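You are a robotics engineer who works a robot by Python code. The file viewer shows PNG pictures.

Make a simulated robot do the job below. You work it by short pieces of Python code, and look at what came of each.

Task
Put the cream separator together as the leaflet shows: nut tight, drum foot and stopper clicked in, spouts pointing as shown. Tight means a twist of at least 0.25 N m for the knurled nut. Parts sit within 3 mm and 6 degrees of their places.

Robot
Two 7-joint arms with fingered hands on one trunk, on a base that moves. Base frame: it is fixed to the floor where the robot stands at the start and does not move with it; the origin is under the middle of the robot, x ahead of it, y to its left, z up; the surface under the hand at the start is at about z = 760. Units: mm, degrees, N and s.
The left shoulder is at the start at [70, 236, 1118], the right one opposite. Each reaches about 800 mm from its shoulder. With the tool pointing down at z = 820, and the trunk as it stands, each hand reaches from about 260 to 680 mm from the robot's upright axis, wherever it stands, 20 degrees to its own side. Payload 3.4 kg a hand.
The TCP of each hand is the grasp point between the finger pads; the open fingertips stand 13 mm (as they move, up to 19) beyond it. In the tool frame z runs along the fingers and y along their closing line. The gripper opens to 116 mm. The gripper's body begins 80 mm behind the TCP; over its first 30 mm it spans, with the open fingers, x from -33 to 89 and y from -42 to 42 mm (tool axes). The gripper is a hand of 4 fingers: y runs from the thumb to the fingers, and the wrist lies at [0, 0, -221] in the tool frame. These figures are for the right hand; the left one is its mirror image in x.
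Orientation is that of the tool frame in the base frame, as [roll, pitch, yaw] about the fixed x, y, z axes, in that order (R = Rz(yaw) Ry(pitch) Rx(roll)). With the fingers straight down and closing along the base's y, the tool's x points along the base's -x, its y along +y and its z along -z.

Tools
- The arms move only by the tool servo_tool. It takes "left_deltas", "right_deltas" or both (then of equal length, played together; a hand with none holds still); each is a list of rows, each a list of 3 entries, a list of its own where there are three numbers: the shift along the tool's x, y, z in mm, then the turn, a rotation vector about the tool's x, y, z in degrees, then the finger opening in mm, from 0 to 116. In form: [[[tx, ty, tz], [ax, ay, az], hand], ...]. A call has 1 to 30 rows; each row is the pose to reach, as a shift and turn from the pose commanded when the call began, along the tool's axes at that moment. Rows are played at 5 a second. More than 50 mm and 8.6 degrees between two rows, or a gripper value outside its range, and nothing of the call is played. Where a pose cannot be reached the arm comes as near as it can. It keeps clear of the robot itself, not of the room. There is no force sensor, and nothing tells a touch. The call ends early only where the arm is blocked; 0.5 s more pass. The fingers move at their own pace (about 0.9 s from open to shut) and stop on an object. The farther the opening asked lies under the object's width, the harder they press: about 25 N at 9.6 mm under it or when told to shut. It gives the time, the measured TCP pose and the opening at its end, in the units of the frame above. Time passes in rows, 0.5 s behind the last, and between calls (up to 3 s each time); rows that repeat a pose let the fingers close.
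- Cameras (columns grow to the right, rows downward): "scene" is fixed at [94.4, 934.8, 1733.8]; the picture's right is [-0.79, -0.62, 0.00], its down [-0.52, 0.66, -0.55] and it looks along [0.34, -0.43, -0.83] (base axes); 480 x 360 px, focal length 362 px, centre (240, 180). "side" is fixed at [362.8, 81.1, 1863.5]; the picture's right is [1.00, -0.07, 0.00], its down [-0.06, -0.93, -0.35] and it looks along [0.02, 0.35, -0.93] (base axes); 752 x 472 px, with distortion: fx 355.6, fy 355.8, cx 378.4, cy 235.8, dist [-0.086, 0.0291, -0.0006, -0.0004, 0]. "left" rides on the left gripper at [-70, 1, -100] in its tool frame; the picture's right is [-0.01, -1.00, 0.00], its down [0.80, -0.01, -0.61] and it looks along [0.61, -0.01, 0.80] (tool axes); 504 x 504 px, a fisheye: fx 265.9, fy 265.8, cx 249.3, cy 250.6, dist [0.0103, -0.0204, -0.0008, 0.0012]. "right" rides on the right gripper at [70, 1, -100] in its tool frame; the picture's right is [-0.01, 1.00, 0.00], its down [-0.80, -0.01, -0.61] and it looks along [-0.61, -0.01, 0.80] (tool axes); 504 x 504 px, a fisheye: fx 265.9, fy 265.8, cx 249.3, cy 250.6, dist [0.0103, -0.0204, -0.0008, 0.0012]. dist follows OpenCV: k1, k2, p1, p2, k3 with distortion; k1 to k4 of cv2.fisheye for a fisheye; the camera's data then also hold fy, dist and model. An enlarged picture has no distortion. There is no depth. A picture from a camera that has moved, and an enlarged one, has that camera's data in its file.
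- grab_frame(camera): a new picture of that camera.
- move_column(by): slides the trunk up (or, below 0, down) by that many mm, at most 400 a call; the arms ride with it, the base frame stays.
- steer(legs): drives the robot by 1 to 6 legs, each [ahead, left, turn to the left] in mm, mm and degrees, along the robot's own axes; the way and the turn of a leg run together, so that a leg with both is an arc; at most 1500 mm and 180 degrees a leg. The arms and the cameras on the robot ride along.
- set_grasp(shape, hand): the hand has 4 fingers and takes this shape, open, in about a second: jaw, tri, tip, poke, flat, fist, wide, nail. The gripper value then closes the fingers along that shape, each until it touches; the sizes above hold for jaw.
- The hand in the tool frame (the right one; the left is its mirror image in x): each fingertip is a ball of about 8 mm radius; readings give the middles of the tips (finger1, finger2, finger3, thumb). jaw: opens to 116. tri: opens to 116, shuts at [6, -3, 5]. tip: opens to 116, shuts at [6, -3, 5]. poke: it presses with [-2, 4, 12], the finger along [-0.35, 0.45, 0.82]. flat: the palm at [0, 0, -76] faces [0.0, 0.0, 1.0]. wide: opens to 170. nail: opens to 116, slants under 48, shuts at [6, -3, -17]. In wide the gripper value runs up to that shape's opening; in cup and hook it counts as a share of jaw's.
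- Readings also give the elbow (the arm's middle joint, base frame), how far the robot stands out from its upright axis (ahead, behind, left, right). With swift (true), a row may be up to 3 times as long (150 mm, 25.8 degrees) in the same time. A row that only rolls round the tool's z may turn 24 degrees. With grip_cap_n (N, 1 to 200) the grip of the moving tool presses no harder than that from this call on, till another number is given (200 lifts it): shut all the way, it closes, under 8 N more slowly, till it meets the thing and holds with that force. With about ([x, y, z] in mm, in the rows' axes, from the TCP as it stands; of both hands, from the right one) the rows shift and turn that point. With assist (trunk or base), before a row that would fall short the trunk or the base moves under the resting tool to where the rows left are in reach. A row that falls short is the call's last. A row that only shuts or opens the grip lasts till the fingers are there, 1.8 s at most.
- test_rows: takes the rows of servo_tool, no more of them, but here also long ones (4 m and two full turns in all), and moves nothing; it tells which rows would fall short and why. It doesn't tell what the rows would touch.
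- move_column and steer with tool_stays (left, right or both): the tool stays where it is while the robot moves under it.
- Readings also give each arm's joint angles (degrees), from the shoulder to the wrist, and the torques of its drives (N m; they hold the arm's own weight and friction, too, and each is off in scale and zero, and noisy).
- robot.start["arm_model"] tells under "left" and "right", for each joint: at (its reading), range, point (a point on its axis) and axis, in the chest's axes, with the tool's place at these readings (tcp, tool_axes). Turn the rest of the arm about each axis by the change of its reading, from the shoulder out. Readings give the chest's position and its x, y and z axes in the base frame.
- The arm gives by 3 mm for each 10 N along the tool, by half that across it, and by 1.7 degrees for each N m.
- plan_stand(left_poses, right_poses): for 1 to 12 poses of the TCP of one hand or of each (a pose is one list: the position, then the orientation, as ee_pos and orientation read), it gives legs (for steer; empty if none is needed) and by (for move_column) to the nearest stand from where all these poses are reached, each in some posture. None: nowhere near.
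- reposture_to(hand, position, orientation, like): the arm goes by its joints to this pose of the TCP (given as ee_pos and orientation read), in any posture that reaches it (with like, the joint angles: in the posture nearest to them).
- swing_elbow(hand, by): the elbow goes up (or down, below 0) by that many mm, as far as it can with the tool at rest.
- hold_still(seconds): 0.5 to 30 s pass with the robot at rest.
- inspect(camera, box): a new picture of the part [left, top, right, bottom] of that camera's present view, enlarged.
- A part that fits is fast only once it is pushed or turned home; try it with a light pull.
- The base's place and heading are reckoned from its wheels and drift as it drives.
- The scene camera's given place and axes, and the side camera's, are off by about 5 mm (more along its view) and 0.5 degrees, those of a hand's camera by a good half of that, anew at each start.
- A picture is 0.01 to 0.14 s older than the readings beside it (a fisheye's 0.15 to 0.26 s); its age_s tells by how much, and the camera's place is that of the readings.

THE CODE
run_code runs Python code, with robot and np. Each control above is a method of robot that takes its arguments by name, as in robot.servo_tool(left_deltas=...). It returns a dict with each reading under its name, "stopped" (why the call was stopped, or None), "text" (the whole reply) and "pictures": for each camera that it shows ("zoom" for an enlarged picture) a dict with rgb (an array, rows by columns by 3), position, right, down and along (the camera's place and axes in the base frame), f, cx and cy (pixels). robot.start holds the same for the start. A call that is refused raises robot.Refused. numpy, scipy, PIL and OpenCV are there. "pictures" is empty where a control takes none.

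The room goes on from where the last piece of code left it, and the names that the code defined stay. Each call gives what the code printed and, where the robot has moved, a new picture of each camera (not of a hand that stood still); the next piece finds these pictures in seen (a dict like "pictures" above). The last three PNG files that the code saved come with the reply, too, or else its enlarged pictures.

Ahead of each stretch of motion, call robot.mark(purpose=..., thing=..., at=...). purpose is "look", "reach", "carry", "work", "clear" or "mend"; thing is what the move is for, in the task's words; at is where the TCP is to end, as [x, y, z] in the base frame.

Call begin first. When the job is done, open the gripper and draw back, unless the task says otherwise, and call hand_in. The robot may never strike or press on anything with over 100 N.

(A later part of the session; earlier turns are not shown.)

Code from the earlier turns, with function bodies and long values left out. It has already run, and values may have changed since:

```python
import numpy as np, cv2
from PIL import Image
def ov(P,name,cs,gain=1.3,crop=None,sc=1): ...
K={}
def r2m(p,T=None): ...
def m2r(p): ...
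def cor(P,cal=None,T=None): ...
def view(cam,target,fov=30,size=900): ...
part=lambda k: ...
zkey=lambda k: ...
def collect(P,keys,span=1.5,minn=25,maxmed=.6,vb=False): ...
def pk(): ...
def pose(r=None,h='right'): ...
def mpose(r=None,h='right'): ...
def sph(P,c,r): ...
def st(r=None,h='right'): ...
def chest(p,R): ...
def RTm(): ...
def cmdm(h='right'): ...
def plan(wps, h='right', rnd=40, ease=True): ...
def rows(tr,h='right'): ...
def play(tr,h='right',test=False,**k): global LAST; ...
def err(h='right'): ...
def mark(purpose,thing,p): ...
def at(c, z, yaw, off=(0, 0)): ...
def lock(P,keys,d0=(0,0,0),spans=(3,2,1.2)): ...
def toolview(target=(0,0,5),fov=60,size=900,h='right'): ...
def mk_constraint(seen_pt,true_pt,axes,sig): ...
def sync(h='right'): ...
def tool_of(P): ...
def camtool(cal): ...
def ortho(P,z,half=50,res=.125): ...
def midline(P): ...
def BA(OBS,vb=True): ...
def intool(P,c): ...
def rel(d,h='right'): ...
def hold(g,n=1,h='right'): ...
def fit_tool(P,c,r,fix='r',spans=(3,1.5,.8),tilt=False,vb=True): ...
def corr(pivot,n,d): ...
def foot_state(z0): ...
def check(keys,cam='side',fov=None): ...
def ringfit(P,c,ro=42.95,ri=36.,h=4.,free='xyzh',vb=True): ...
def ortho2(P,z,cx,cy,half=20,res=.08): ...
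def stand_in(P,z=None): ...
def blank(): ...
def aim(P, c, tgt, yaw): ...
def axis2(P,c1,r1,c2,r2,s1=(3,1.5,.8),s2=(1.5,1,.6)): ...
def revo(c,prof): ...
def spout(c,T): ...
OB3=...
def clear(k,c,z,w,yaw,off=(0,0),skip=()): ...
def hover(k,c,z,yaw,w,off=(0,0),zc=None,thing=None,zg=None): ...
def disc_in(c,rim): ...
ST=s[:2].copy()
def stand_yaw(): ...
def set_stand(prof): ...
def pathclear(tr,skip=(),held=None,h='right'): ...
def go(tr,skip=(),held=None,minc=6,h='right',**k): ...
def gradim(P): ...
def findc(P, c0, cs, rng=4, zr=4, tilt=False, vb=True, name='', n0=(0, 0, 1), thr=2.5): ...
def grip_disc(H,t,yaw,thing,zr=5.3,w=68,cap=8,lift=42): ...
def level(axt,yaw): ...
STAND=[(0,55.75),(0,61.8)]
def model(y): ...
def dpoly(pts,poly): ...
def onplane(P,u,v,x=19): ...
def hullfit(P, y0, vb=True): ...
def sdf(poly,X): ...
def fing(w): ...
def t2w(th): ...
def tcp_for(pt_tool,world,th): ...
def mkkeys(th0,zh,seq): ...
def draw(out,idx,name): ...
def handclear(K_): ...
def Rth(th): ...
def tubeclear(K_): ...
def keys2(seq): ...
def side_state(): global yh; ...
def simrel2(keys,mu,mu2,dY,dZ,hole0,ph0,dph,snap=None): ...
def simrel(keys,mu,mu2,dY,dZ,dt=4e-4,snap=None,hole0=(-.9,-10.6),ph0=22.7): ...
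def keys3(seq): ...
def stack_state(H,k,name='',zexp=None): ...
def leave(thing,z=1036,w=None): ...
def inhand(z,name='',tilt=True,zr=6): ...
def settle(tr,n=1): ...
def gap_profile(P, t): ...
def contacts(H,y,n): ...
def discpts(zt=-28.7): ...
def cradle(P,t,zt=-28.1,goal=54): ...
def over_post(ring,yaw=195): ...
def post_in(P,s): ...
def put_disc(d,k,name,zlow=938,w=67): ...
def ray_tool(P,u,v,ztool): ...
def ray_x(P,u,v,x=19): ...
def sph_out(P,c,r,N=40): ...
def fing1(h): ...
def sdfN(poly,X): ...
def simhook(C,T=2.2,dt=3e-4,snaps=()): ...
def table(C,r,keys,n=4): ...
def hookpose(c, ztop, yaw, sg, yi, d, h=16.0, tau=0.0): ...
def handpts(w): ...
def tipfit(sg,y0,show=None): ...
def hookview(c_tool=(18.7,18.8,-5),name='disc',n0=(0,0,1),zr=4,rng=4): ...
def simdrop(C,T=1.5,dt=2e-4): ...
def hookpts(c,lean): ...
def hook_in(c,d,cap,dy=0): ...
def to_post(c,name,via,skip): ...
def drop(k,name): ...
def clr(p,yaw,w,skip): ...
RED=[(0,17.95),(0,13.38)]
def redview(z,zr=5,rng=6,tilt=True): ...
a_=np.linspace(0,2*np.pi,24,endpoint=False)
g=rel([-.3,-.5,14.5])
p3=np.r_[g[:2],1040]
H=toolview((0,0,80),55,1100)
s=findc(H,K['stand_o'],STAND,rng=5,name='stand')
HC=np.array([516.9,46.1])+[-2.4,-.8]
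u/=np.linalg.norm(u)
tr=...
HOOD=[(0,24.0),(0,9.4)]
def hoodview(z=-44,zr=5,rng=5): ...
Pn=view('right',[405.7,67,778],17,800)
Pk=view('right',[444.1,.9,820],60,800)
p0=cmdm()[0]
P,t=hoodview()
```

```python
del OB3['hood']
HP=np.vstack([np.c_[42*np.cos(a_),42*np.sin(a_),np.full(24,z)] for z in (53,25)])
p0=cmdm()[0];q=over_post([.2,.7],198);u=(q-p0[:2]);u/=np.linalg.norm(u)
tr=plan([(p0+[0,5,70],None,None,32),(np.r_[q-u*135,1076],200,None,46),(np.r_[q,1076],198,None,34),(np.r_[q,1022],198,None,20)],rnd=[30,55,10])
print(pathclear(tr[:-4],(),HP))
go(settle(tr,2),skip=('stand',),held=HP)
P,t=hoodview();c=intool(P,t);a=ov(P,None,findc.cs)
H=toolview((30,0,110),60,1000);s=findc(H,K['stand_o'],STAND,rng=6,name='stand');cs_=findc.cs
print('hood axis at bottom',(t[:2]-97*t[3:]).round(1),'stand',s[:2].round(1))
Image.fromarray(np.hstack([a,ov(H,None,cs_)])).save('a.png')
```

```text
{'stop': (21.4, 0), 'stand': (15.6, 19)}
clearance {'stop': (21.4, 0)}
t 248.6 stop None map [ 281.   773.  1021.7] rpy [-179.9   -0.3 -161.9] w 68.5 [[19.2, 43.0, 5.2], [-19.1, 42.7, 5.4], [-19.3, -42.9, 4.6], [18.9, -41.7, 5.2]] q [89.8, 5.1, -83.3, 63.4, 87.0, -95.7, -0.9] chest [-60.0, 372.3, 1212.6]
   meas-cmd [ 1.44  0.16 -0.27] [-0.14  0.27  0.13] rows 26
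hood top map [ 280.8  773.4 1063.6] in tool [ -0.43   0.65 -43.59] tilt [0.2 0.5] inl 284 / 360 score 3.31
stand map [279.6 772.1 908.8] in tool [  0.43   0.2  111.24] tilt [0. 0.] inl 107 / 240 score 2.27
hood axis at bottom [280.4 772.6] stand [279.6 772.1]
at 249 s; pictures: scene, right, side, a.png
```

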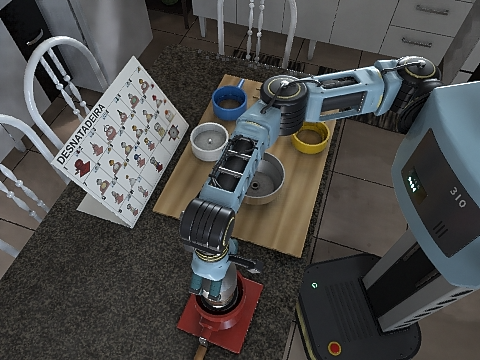

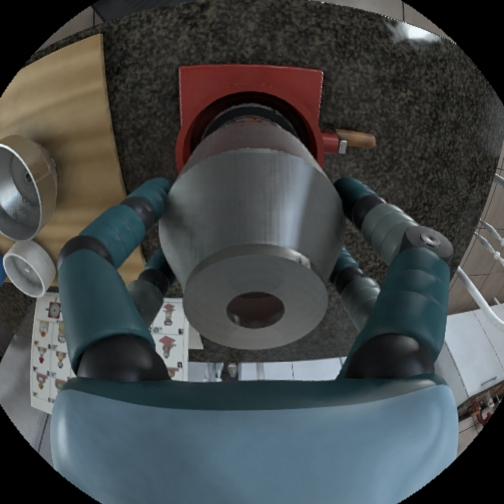

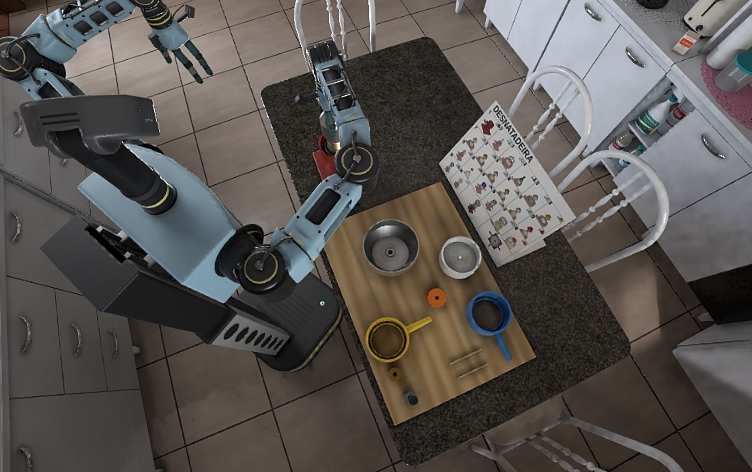

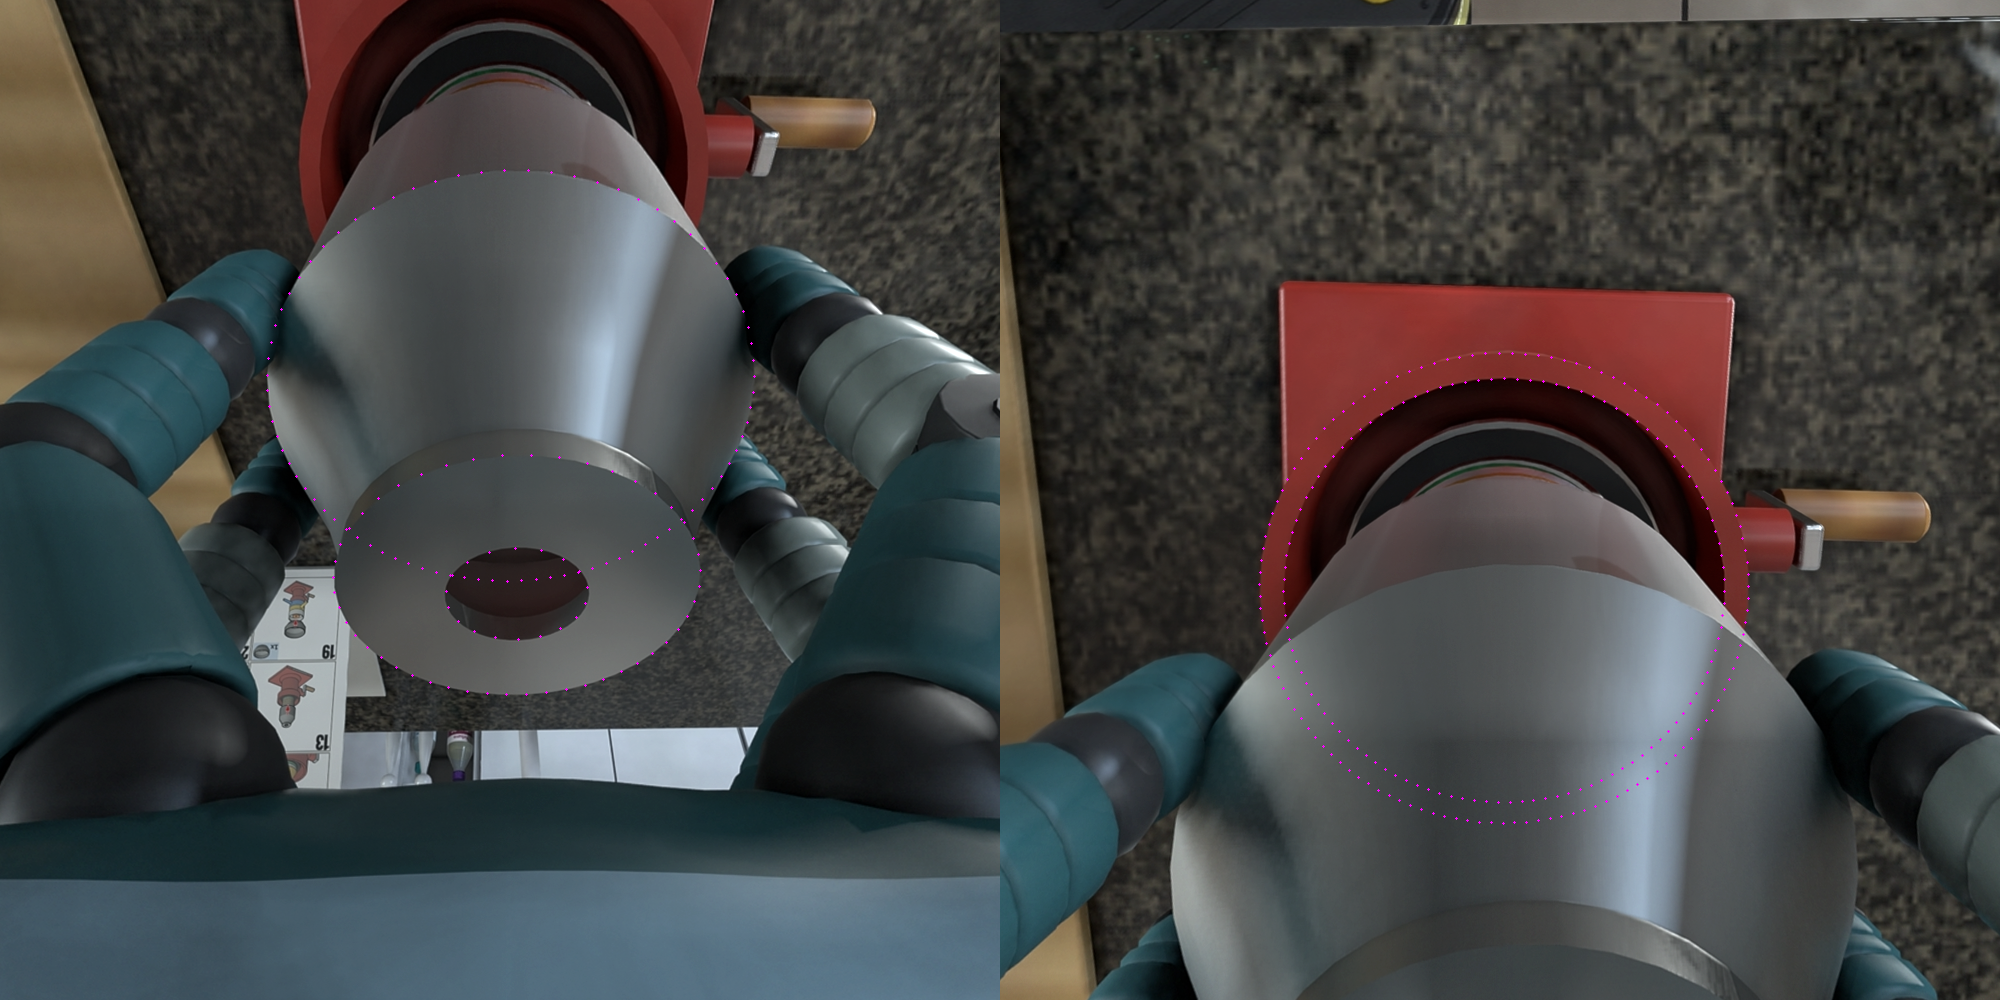

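```python
g=rel([.7,-.3,0]);g2=np.r_[g[:2],1022-60]
play(settle(plan([(np.r_[g[:2],1010],None,None,10),(np.r_[g[:2],978],None,None,14),(g2,None,None,6)],rnd=2),1))
P,t=hoodview();c=intool(P,t);cs_=findc.cs
H=toolview((30,0,60),70,1000);s=findc(H,K['stand_o'],STAND,rng=6,name='stand')
Z=toolview((0,0,-45),25,1000);pt=findc(Z,np.r_[s[:2],s[2]+99.3],[(0,4.8),(-2.2,5.9)],rng=3,zr=2,name='post top')
Image.fromarray(np.hstack([ov(P,None,cs_),ov(Z,None,findc.cs)])).save('a.png')
```

```text
t 251.0 stop None map [278.6 772.4 961.2] rpy [-179.8   -0.3 -161.9] w 68.5 [[19.2, 43.0, 5.2], [-19.1, 42.7, 5.4], [-19.3, -42.9, 4.6], [18.9, -41.7, 5.2]] q [83.8, 5.3, -85.7, 63.8, 83.0, -90.5, -0.8] chest [-60.1, 372.4, 1212.6]
   meas-cmd [-0.47  0.13 -0.77] [-0.24  0.23  0.13] rows 9
hood top map [ 278.9  773.1 1004.9] in tool [ -0.5    0.53 -43.59] tilt [0.4 0.5] inl 266 / 360 score 3.29
stand map [278.7 773.7 909.5] in tool [-1.09  1.4  51.8 ] tilt [0. 0.] inl 97 / 240 score 2.36
post top map [ 277.4  773.5 1009.3] in tool [  0.85   1.34 -48.01] tilt [0. 0.] inl 138 / 240 score 2.50
at 251 s; pictures: scene, right, side, a.png
```

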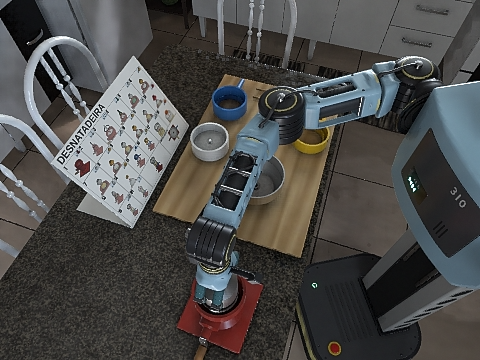

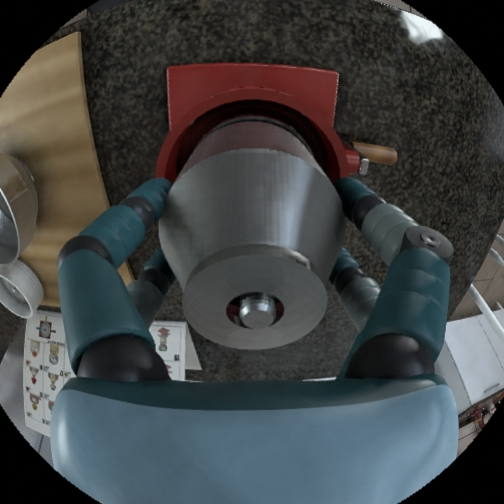

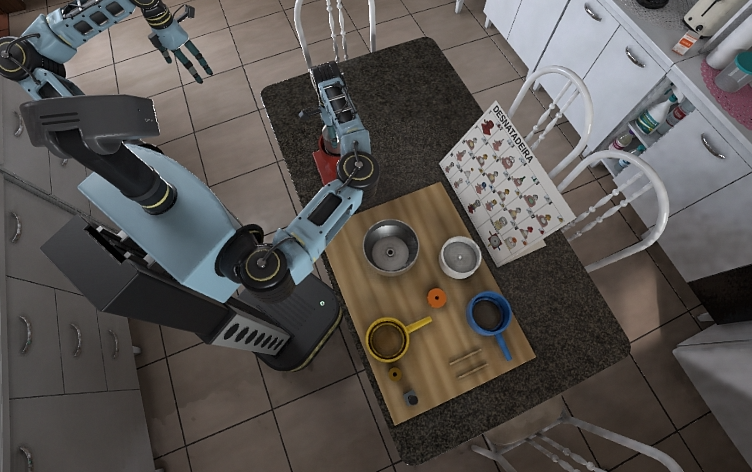

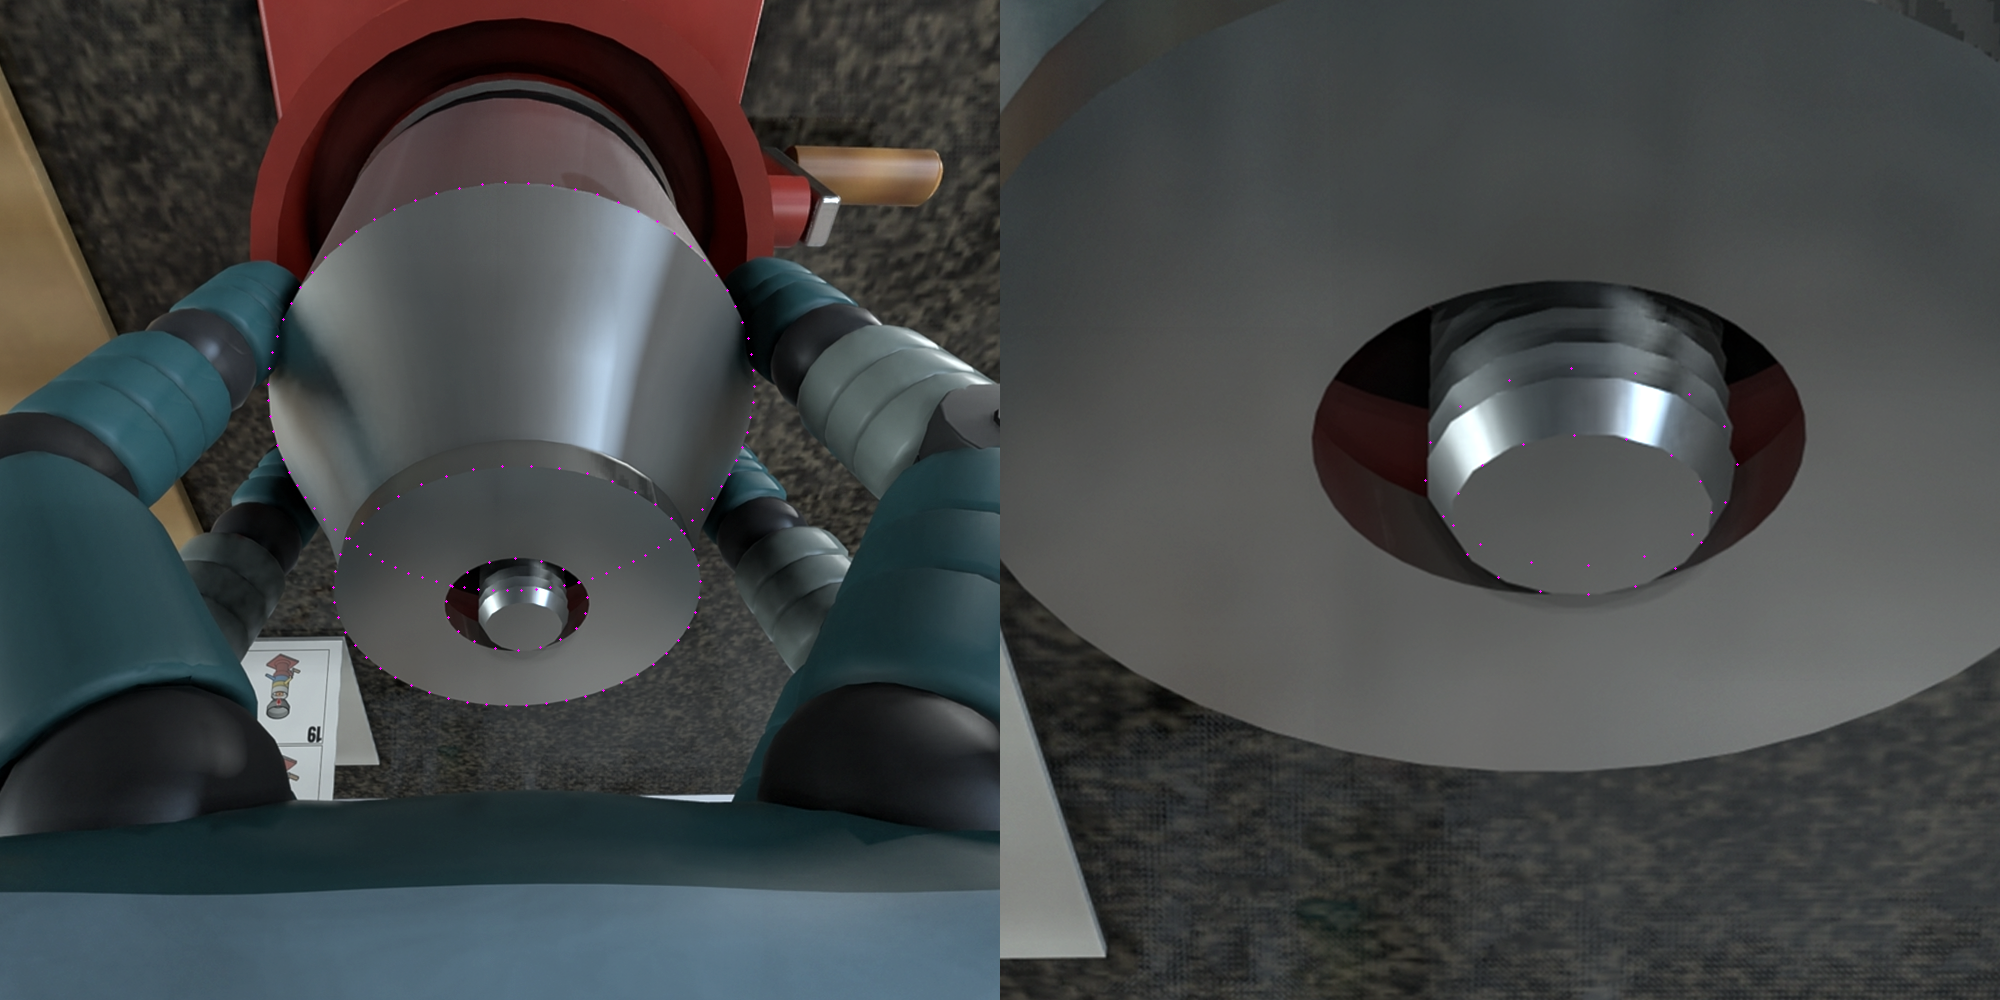

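```python
g=rel([0,.8,10.2])
play(settle(plan([(g,None,None,4)],ease=False),0))
p3=np.r_[g[:2],1040];mark('clear','hood',p3)
tr=hold(90,2)+[(p,R,90) for p,R,_ in plan([(p3,None,90,30)])]
play(settle(tr,1))
H=toolview((0,0,80),55,1100);s=findc(H,K['stand_o'],STAND,rng=5,name='stand');t=findc(H,s[:3]+[0,0,86.4],HOOD+[(-39,41.9)],rng=2,zr=4,tilt=True,name='hood');print((t[:3]-s[:3]).round(1));cs_=findc.cs
Z=toolview((0,0,40),16,1100);pt=findc(Z,np.r_[s[:2],s[2]+99.3],[(0,4.8),(-2.2,5.9)],rng=3,zr=2,name='post top')
Image.fromarray(np.hstack([ov(H,None,cs_),ov(Z,None,findc.cs)])[50:1050,100:2100]).save('a.png')
Pst=view('scene',[280.8,772.9,950],9,800);ov(Pst,'b.png',[],gain=1.6);0
```

```text
t 252.3 stop None map [277.4 772.2 952.2] rpy [-179.9   -0.3 -161.8] w 68.5 [[19.2, 43.0, 5.2], [-19.1, 41.7, 5.9], [-19.3, -42.9, 4.6], [18.9, -41.7, 5.2]] q [82.8, 5.0, -86.1, 63.3, 82.4, -89.6, -0.9] chest [-60.2, 372.3, 1212.6]
   meas-cmd [-1.42 -0.83  0.43] [-0.14  0.26  0.23] rows 3
t 254.7 stop None map [ 278.1  774.  1040.5] rpy [-179.9   -0.3 -161.8] w 91.1 [[20.0, 52.8, 5.3], [-19.1, 53.4, 5.6], [-19.0, -52.8, 5.4], [18.6, -52.7, 4.5]] q [91.2, 4.3, -81.8, 62.6, 87.5, -97.8, -0.9] chest [-60.5, 372.0, 1212.5]
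   meas-cmd [-0.74  0.94  0.53] [-0.14  0.26  0.23] rows 7
stand map [279.5 773.5 912.6] in tool [ -2.35  -0.   127.56] tilt [0. 0.] inl 144 / 240 score 2.68
hood map [278.2 773.3 998.2] in tool [-0.54  0.07 41.89] tilt [-0.1  0.1] inl 272 / 360 score 3.21
[-1.3 -0.2 85.7]
post top map [ 278.2  773.4 1014.1] in tool [-0.44  0.12 26.04] tilt [0. 0.] inl 171 / 240 score 2.60
at 255 s; pictures: scene, right, side, a.png, b.png
```

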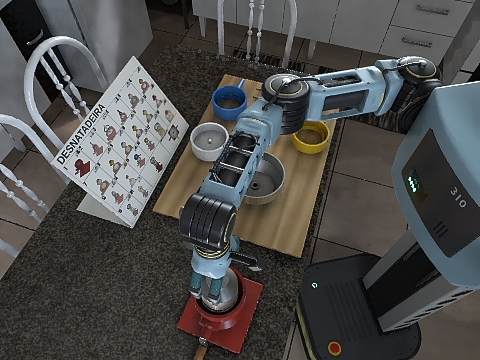

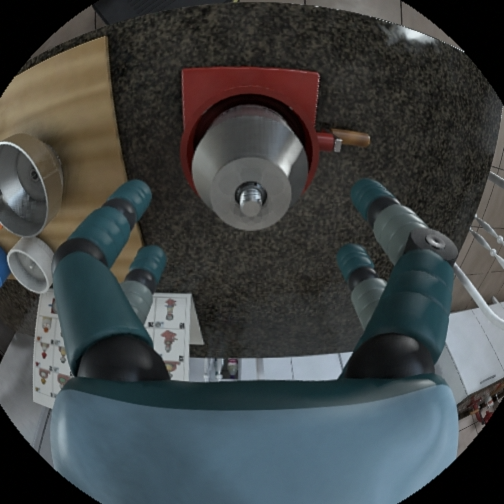

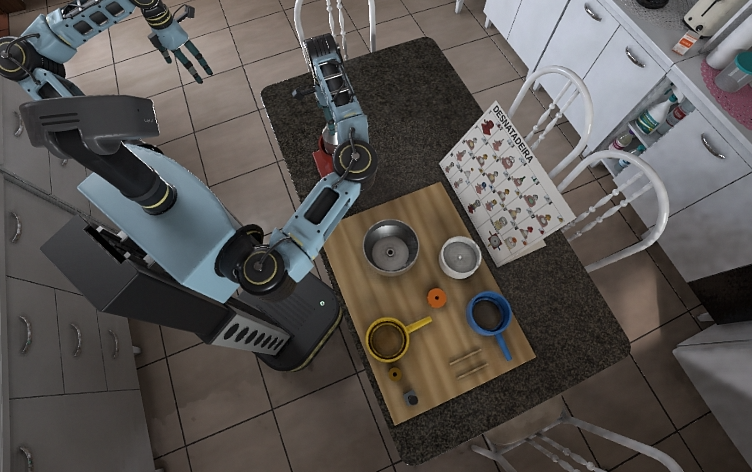

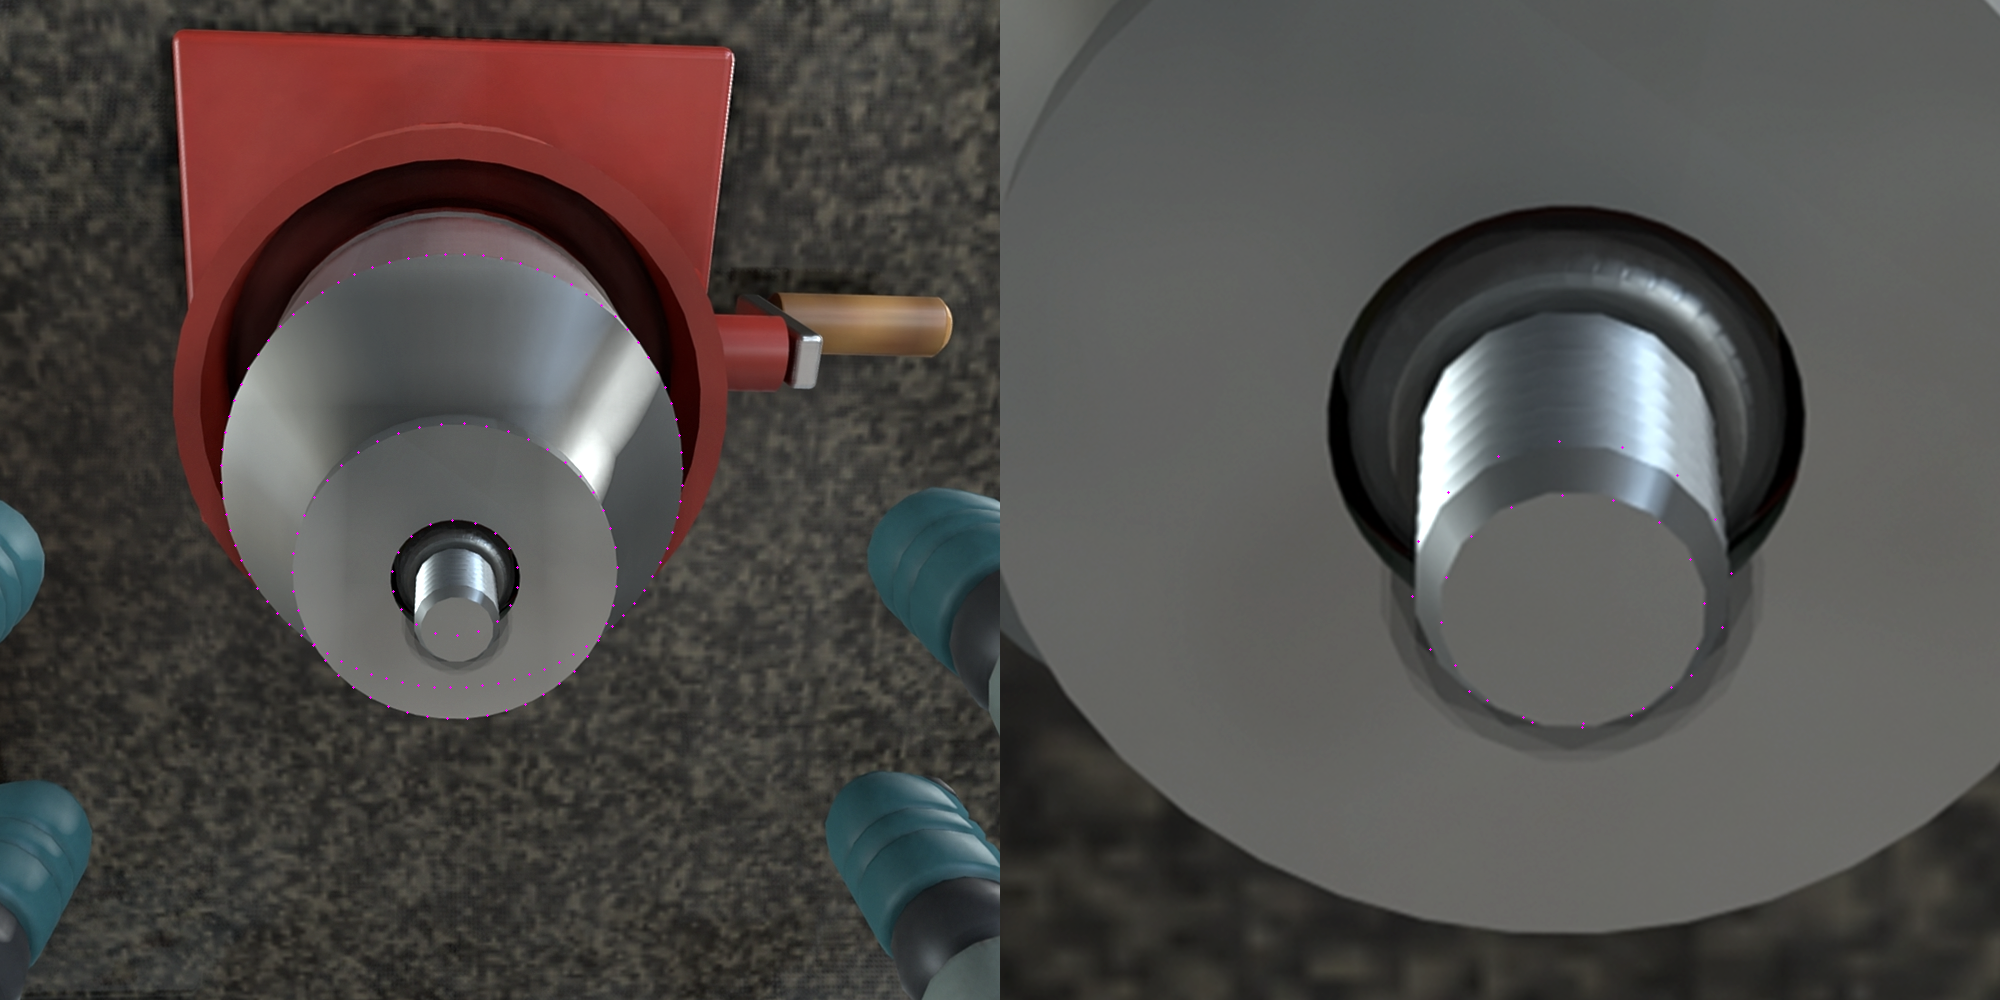

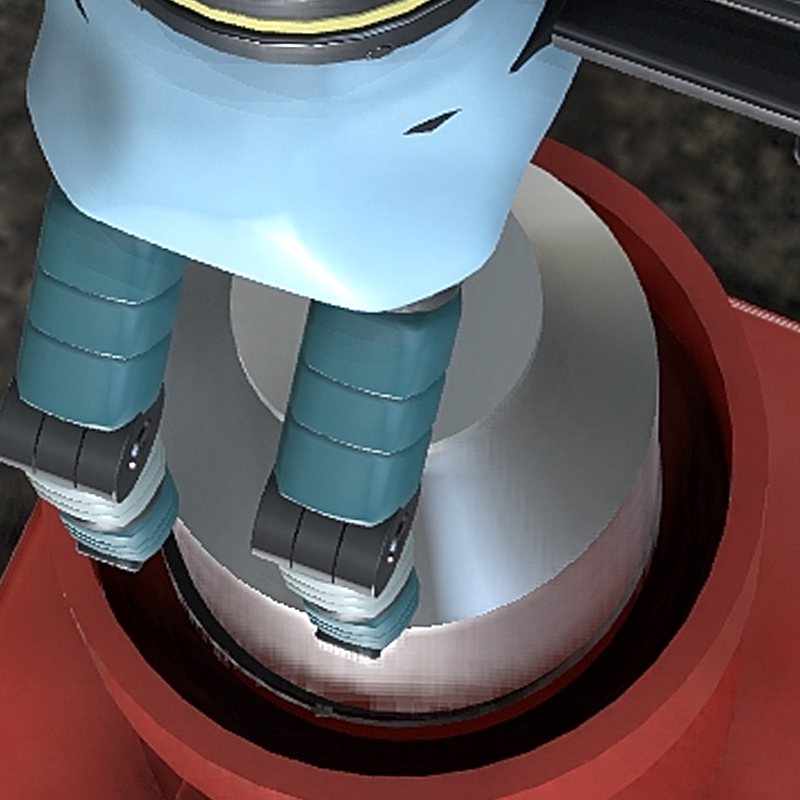

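```python
set_stand([(42,897),(42,956),(24,991),(24,994.5),(6,994.5),(6,1008.5)])
for yaw in (90,100,110,250,255,260,265,270,275,280):print(yaw,clr(np.r_[405.7,67,783.5],yaw,34,('nut',)),clr(np.r_[405.7,67,803.5],yaw,34,('nut',)))
print(robot.start['arm_model']['right'][-1] if isinstance(robot.start['arm_model']['right'],list) else robot.start['arm_model']['right'])
Pl=view('scene',[560,830,900],30,1000);Image.fromarray(Pl['rgb']).save('a.png')
```

```text
90 {'yel': 9, 'stop': 17} {'yel': 9, 'stop': 20}
100 {'yel': 12, 'stop': 23} {'yel': 12, 'stop': 24}
110 {'yel': 7, 'stop': 27} {'yel': 7, 'stop': 28}
250 {'yel': -4, 'stop': 8} {'yel': -2, 'stop': 9}
255 {'yel': -1, 'stop': 10} {'yel': 0, 'stop': 12}
260 {'yel': 3, 'stop': 12} {'yel': 3, 'stop': 16}
265 {'yel': 6, 'stop': 14} {'yel': 6, 'stop': 19}
270 {'yel': 9, 'stop': 11} {'yel': 9, 'stop': 20}
275 {'yel': 11, 'stop': 5} {'yel': 11, 'stop': 19}
280 {'yel': 12, 'stop': 0} {'yel': 12, 'stop': 15}
{'at': [110.17, 6.9, -71.39, 72.41, 104.25, -115.2, -17.96], 'range': [[-66.0, 170.0], [-23.0, 147.0], [-147.0, 147.0], [2.0, 144.0], [-164.0, 164.0], [-115.0, 115.0], [-172.0, 172.0]], 'point': [[67.4, -170.8, 0.0], [67.4, -237.7, -0.1], [143.8, -247.6, 28.2], [321.9, -243.7, 103.8], [374.3, -171.7, 151.9], [431.6, 5.8, 240.3], [431.8, 5.9, 185.3]], 'axis': [[0.0, -1.0, -0.0015], [0.3471, 0.0014, -0.9378], [0.9311, -0.1206, 0.3444], [-0.3649, -0.3182, 0.875], [0.2775, 0.8599, 0.4284], [0.9512, -0.3085, 0.0032], [0.0039, 0.0018, -1.0]], 'slides': [False, False, False, False, False, False, False], 'tcp': [432.5, 6.2, 18.9], 'tool_axes': [[-1.0, 0.0002, -0.0039], [0.0002, 1.0, 0.0018], [0.0039, 0.0018, -1.0]]}
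at 255 s; pictures: a.png
```

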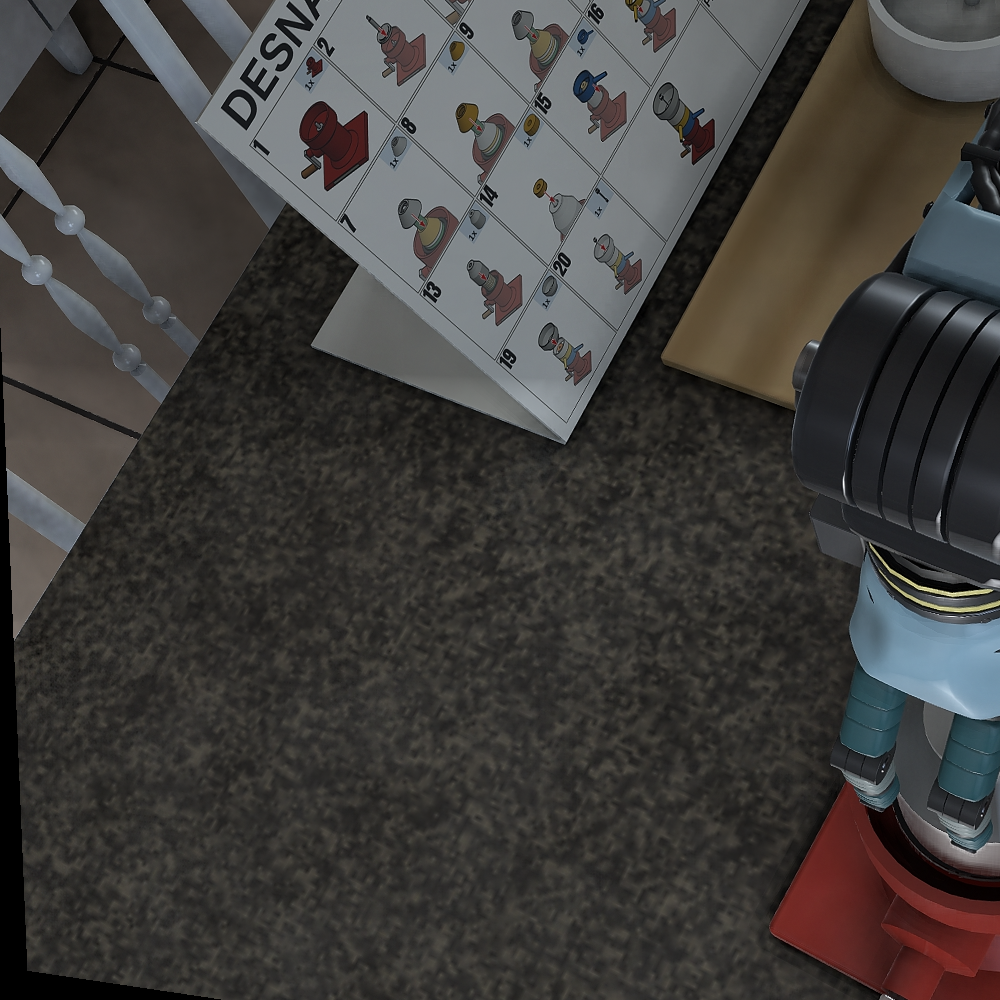

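```python
p,R=mpose();cc=p+R@[70,0,-100]
box=[p+R@[x,y,z] for x in(50,89) for y in(-20,20) for z in(-80,-110)]
A=view('side',cc,9,800);B=view('scene',cc,11,800)
Image.fromarray(np.hstack([ov(A,None,box,gain=2),ov(B,None,box,gain=2)])).save('a.png')
```

```text
at 255 s; pictures: a.png
```

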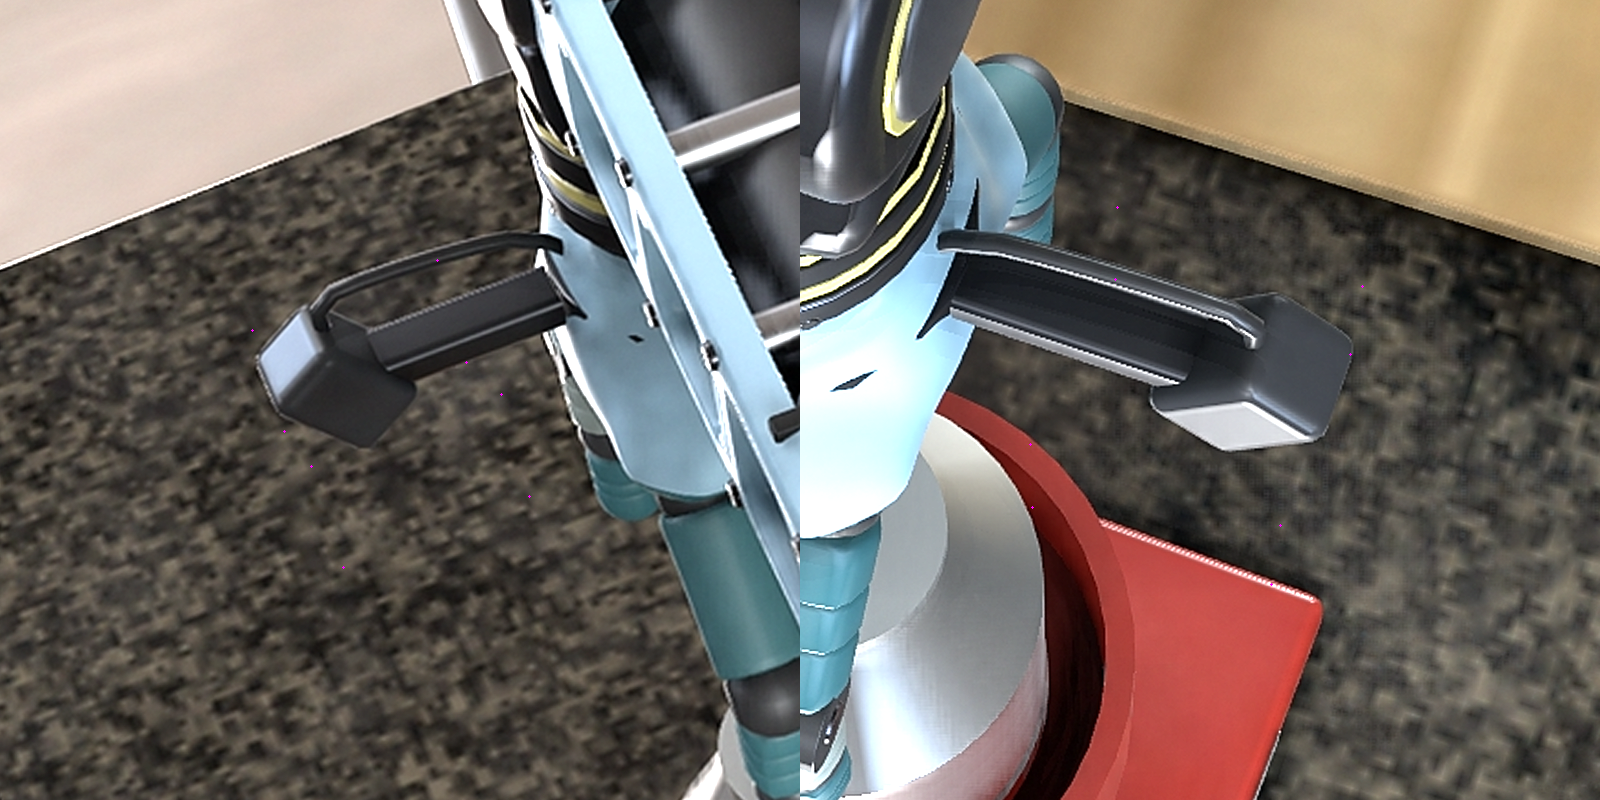

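```python
NC=np.array([405.7,67.0])+[-2.2,-.8];p0=cmdm()[0];u=(NC-p0[:2]);u/=np.linalg.norm(u)
mark('reach','knurled nut',np.r_[NC,785])
tr=plan([(np.r_[p0[:2]+u*115+[15,0],1040],208,80,46),(np.array([430,400,975.]),240,50,48),(np.r_[NC-u*45,905],274,34,48),(np.r_[NC,858],274,34,32),(np.r_[NC,802],274,34,20)],rnd=[40,60,25,10])
go(settle(tr,2),skip=('nut',),minc=4)
NUT=[(0,18.7),(0,6.1)]
def nutview(z,zr=5,rng=5,tilt=True):
    P=toolview((0,0,z),45,1000);p,R=tool_of(P);t=findc(P,p+R@[0,0,z],NUT,name='nut top',tilt=tilt,zr=zr,rng=rng);return P,t
P,t=nutview(17,tilt=False);ov(P,'a.png',findc.cs);c=intool(P,t)
```

```text
clearance {'stand': (19.0, 1), 'stop': (19.5, 20), 'yel': (11.9, 19)}
t 260.1 stop None map [403.4  67.  801.7] rpy [-180.    0.  -86.] w 32.6 [[19.2, 25.8, 5.3], [-19.3, 25.5, 4.6], [-19.5, -25.5, 5.4], [18.9, -25.8, 4.8]] q [60.3, 128.7, -121.0, 114.0, 86.6, -33.0, -153.4] chest [-58.2, 368.5, 1214.6]
   meas-cmd [-0.07  0.82 -0.32] [ 0.05 -0.01  0.03] rows 23
nut top map [403.7  66.6 784.2] in tool [ 0.59  0.27 16.01] tilt [0. 0.] inl 176 / 240 score 3.63
at 260 s; pictures: scene, right, side, a.png
```

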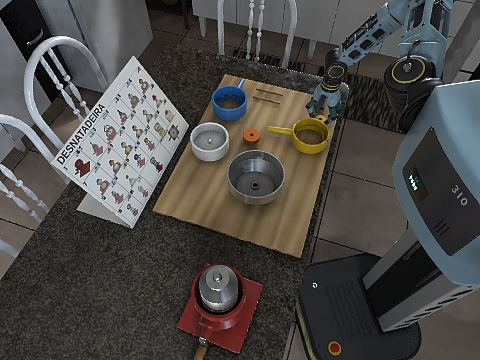

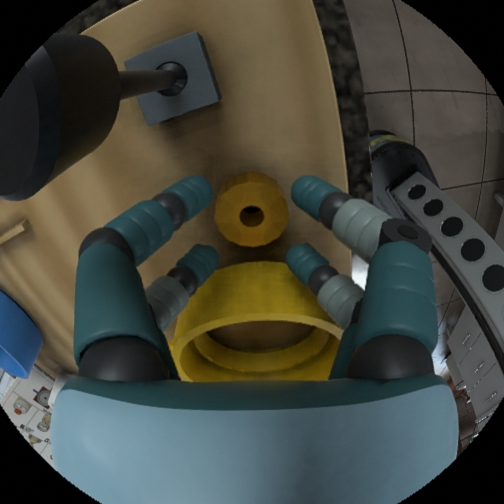

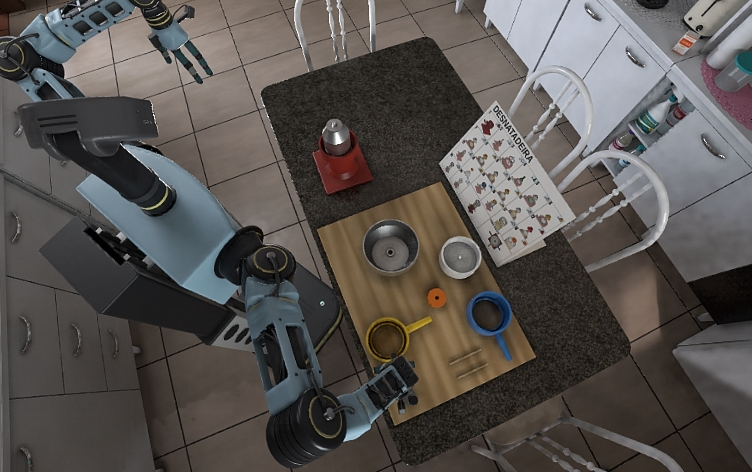

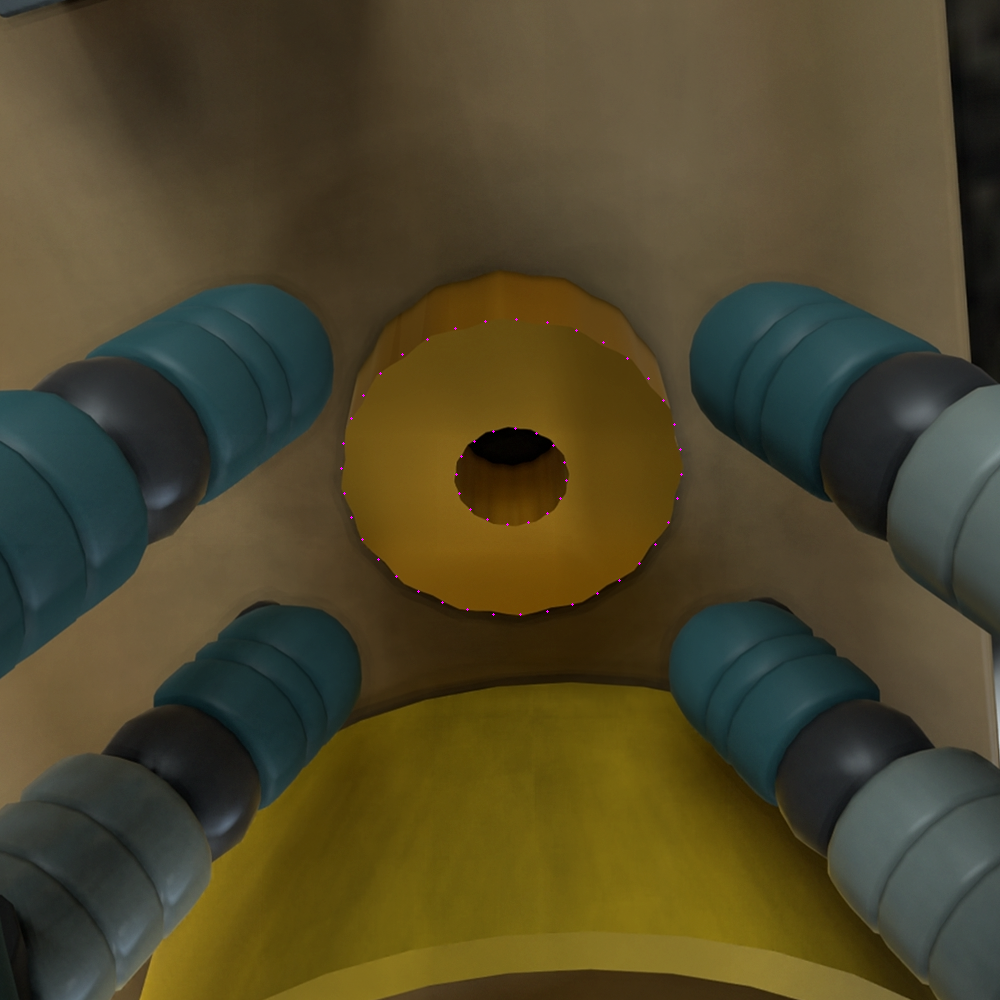

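```python
Pk=view('right',[444.1,.9,815],75,1000);Pk0=Pk
ov(Pk,'b.png',[],gain=2.2)
g=rel([c[0]-.2,c[1]-.2,16.4])
play(settle(plan([(g,None,30,6)],ease=False),1))
play(hold(8,2),grip_cap_n=10)
p0=cmdm()[0];mark('carry','knurled nut',np.r_[ST[:2],1022])
play(plan([(p0+[0,0,24],None,None,10)]))
P,t=nutview(0,rng=3);ov(P,'a.png',findc.cs);c=intool(P,t)
```

```text
t 261.2 stop None map [404.   66.1 784.9] rpy [-1.8e+02  1.0e-01 -8.6e+01] w 28.9 [[20.0, 22.4, 4.8], [-19.1, 23.5, 5.1], [-18.5, -22.9, 5.0], [19.4, -23.5, 4.9]] q [61.1, 125.7, -123.9, 111.7, 85.9, -30.5, -152.3] chest [-58.1, 368.4, 1214.6]
   meas-cmd [ 0.57  0.29 -0.71] [ 0.15 -0.01  0.03] rows 4
t 262.5 stop None map [404.1  66.1 784.5] rpy [-180.    0.  -86.] w 13.7 [[19.0, 15.1, 3.9], [-19.5, 14.3, 4.7], [-19.6, -13.3, 4.4], [19.4, -12.8, 4.4]] q [61.1, 125.6, -123.9, 111.6, 85.9, -30.5, -152.2] chest [-58.0, 368.4, 1214.6]
   meas-cmd [ 0.67  0.29 -1.11] [ 0.05 -0.01  0.03] rows 2
t 263.7 stop None map [404.8  65.4 808.7] rpy [-180.    0.  -86.] w 13.7 [[19.0, 15.1, 3.9], [-19.5, 14.3, 4.7], [-19.6, -13.3, 4.4], [19.4, -12.8, 4.4]] q [60.1, 130.6, -119.5, 115.1, 87.5, -34.6, -154.6] chest [-59.7, 369.0, 1214.0]
   meas-cmd [ 1.36 -0.4  -0.91] [ 0.05 -0.01  0.03] rows 3
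nut top map [404.7  65.  808.9] in tool [ 0.68  0.33 -0.8 ] tilt [0.2 0.2] inl 144 / 240 score 3.23
at 264 s; pictures: scene, right, side, b.png, a.png
```

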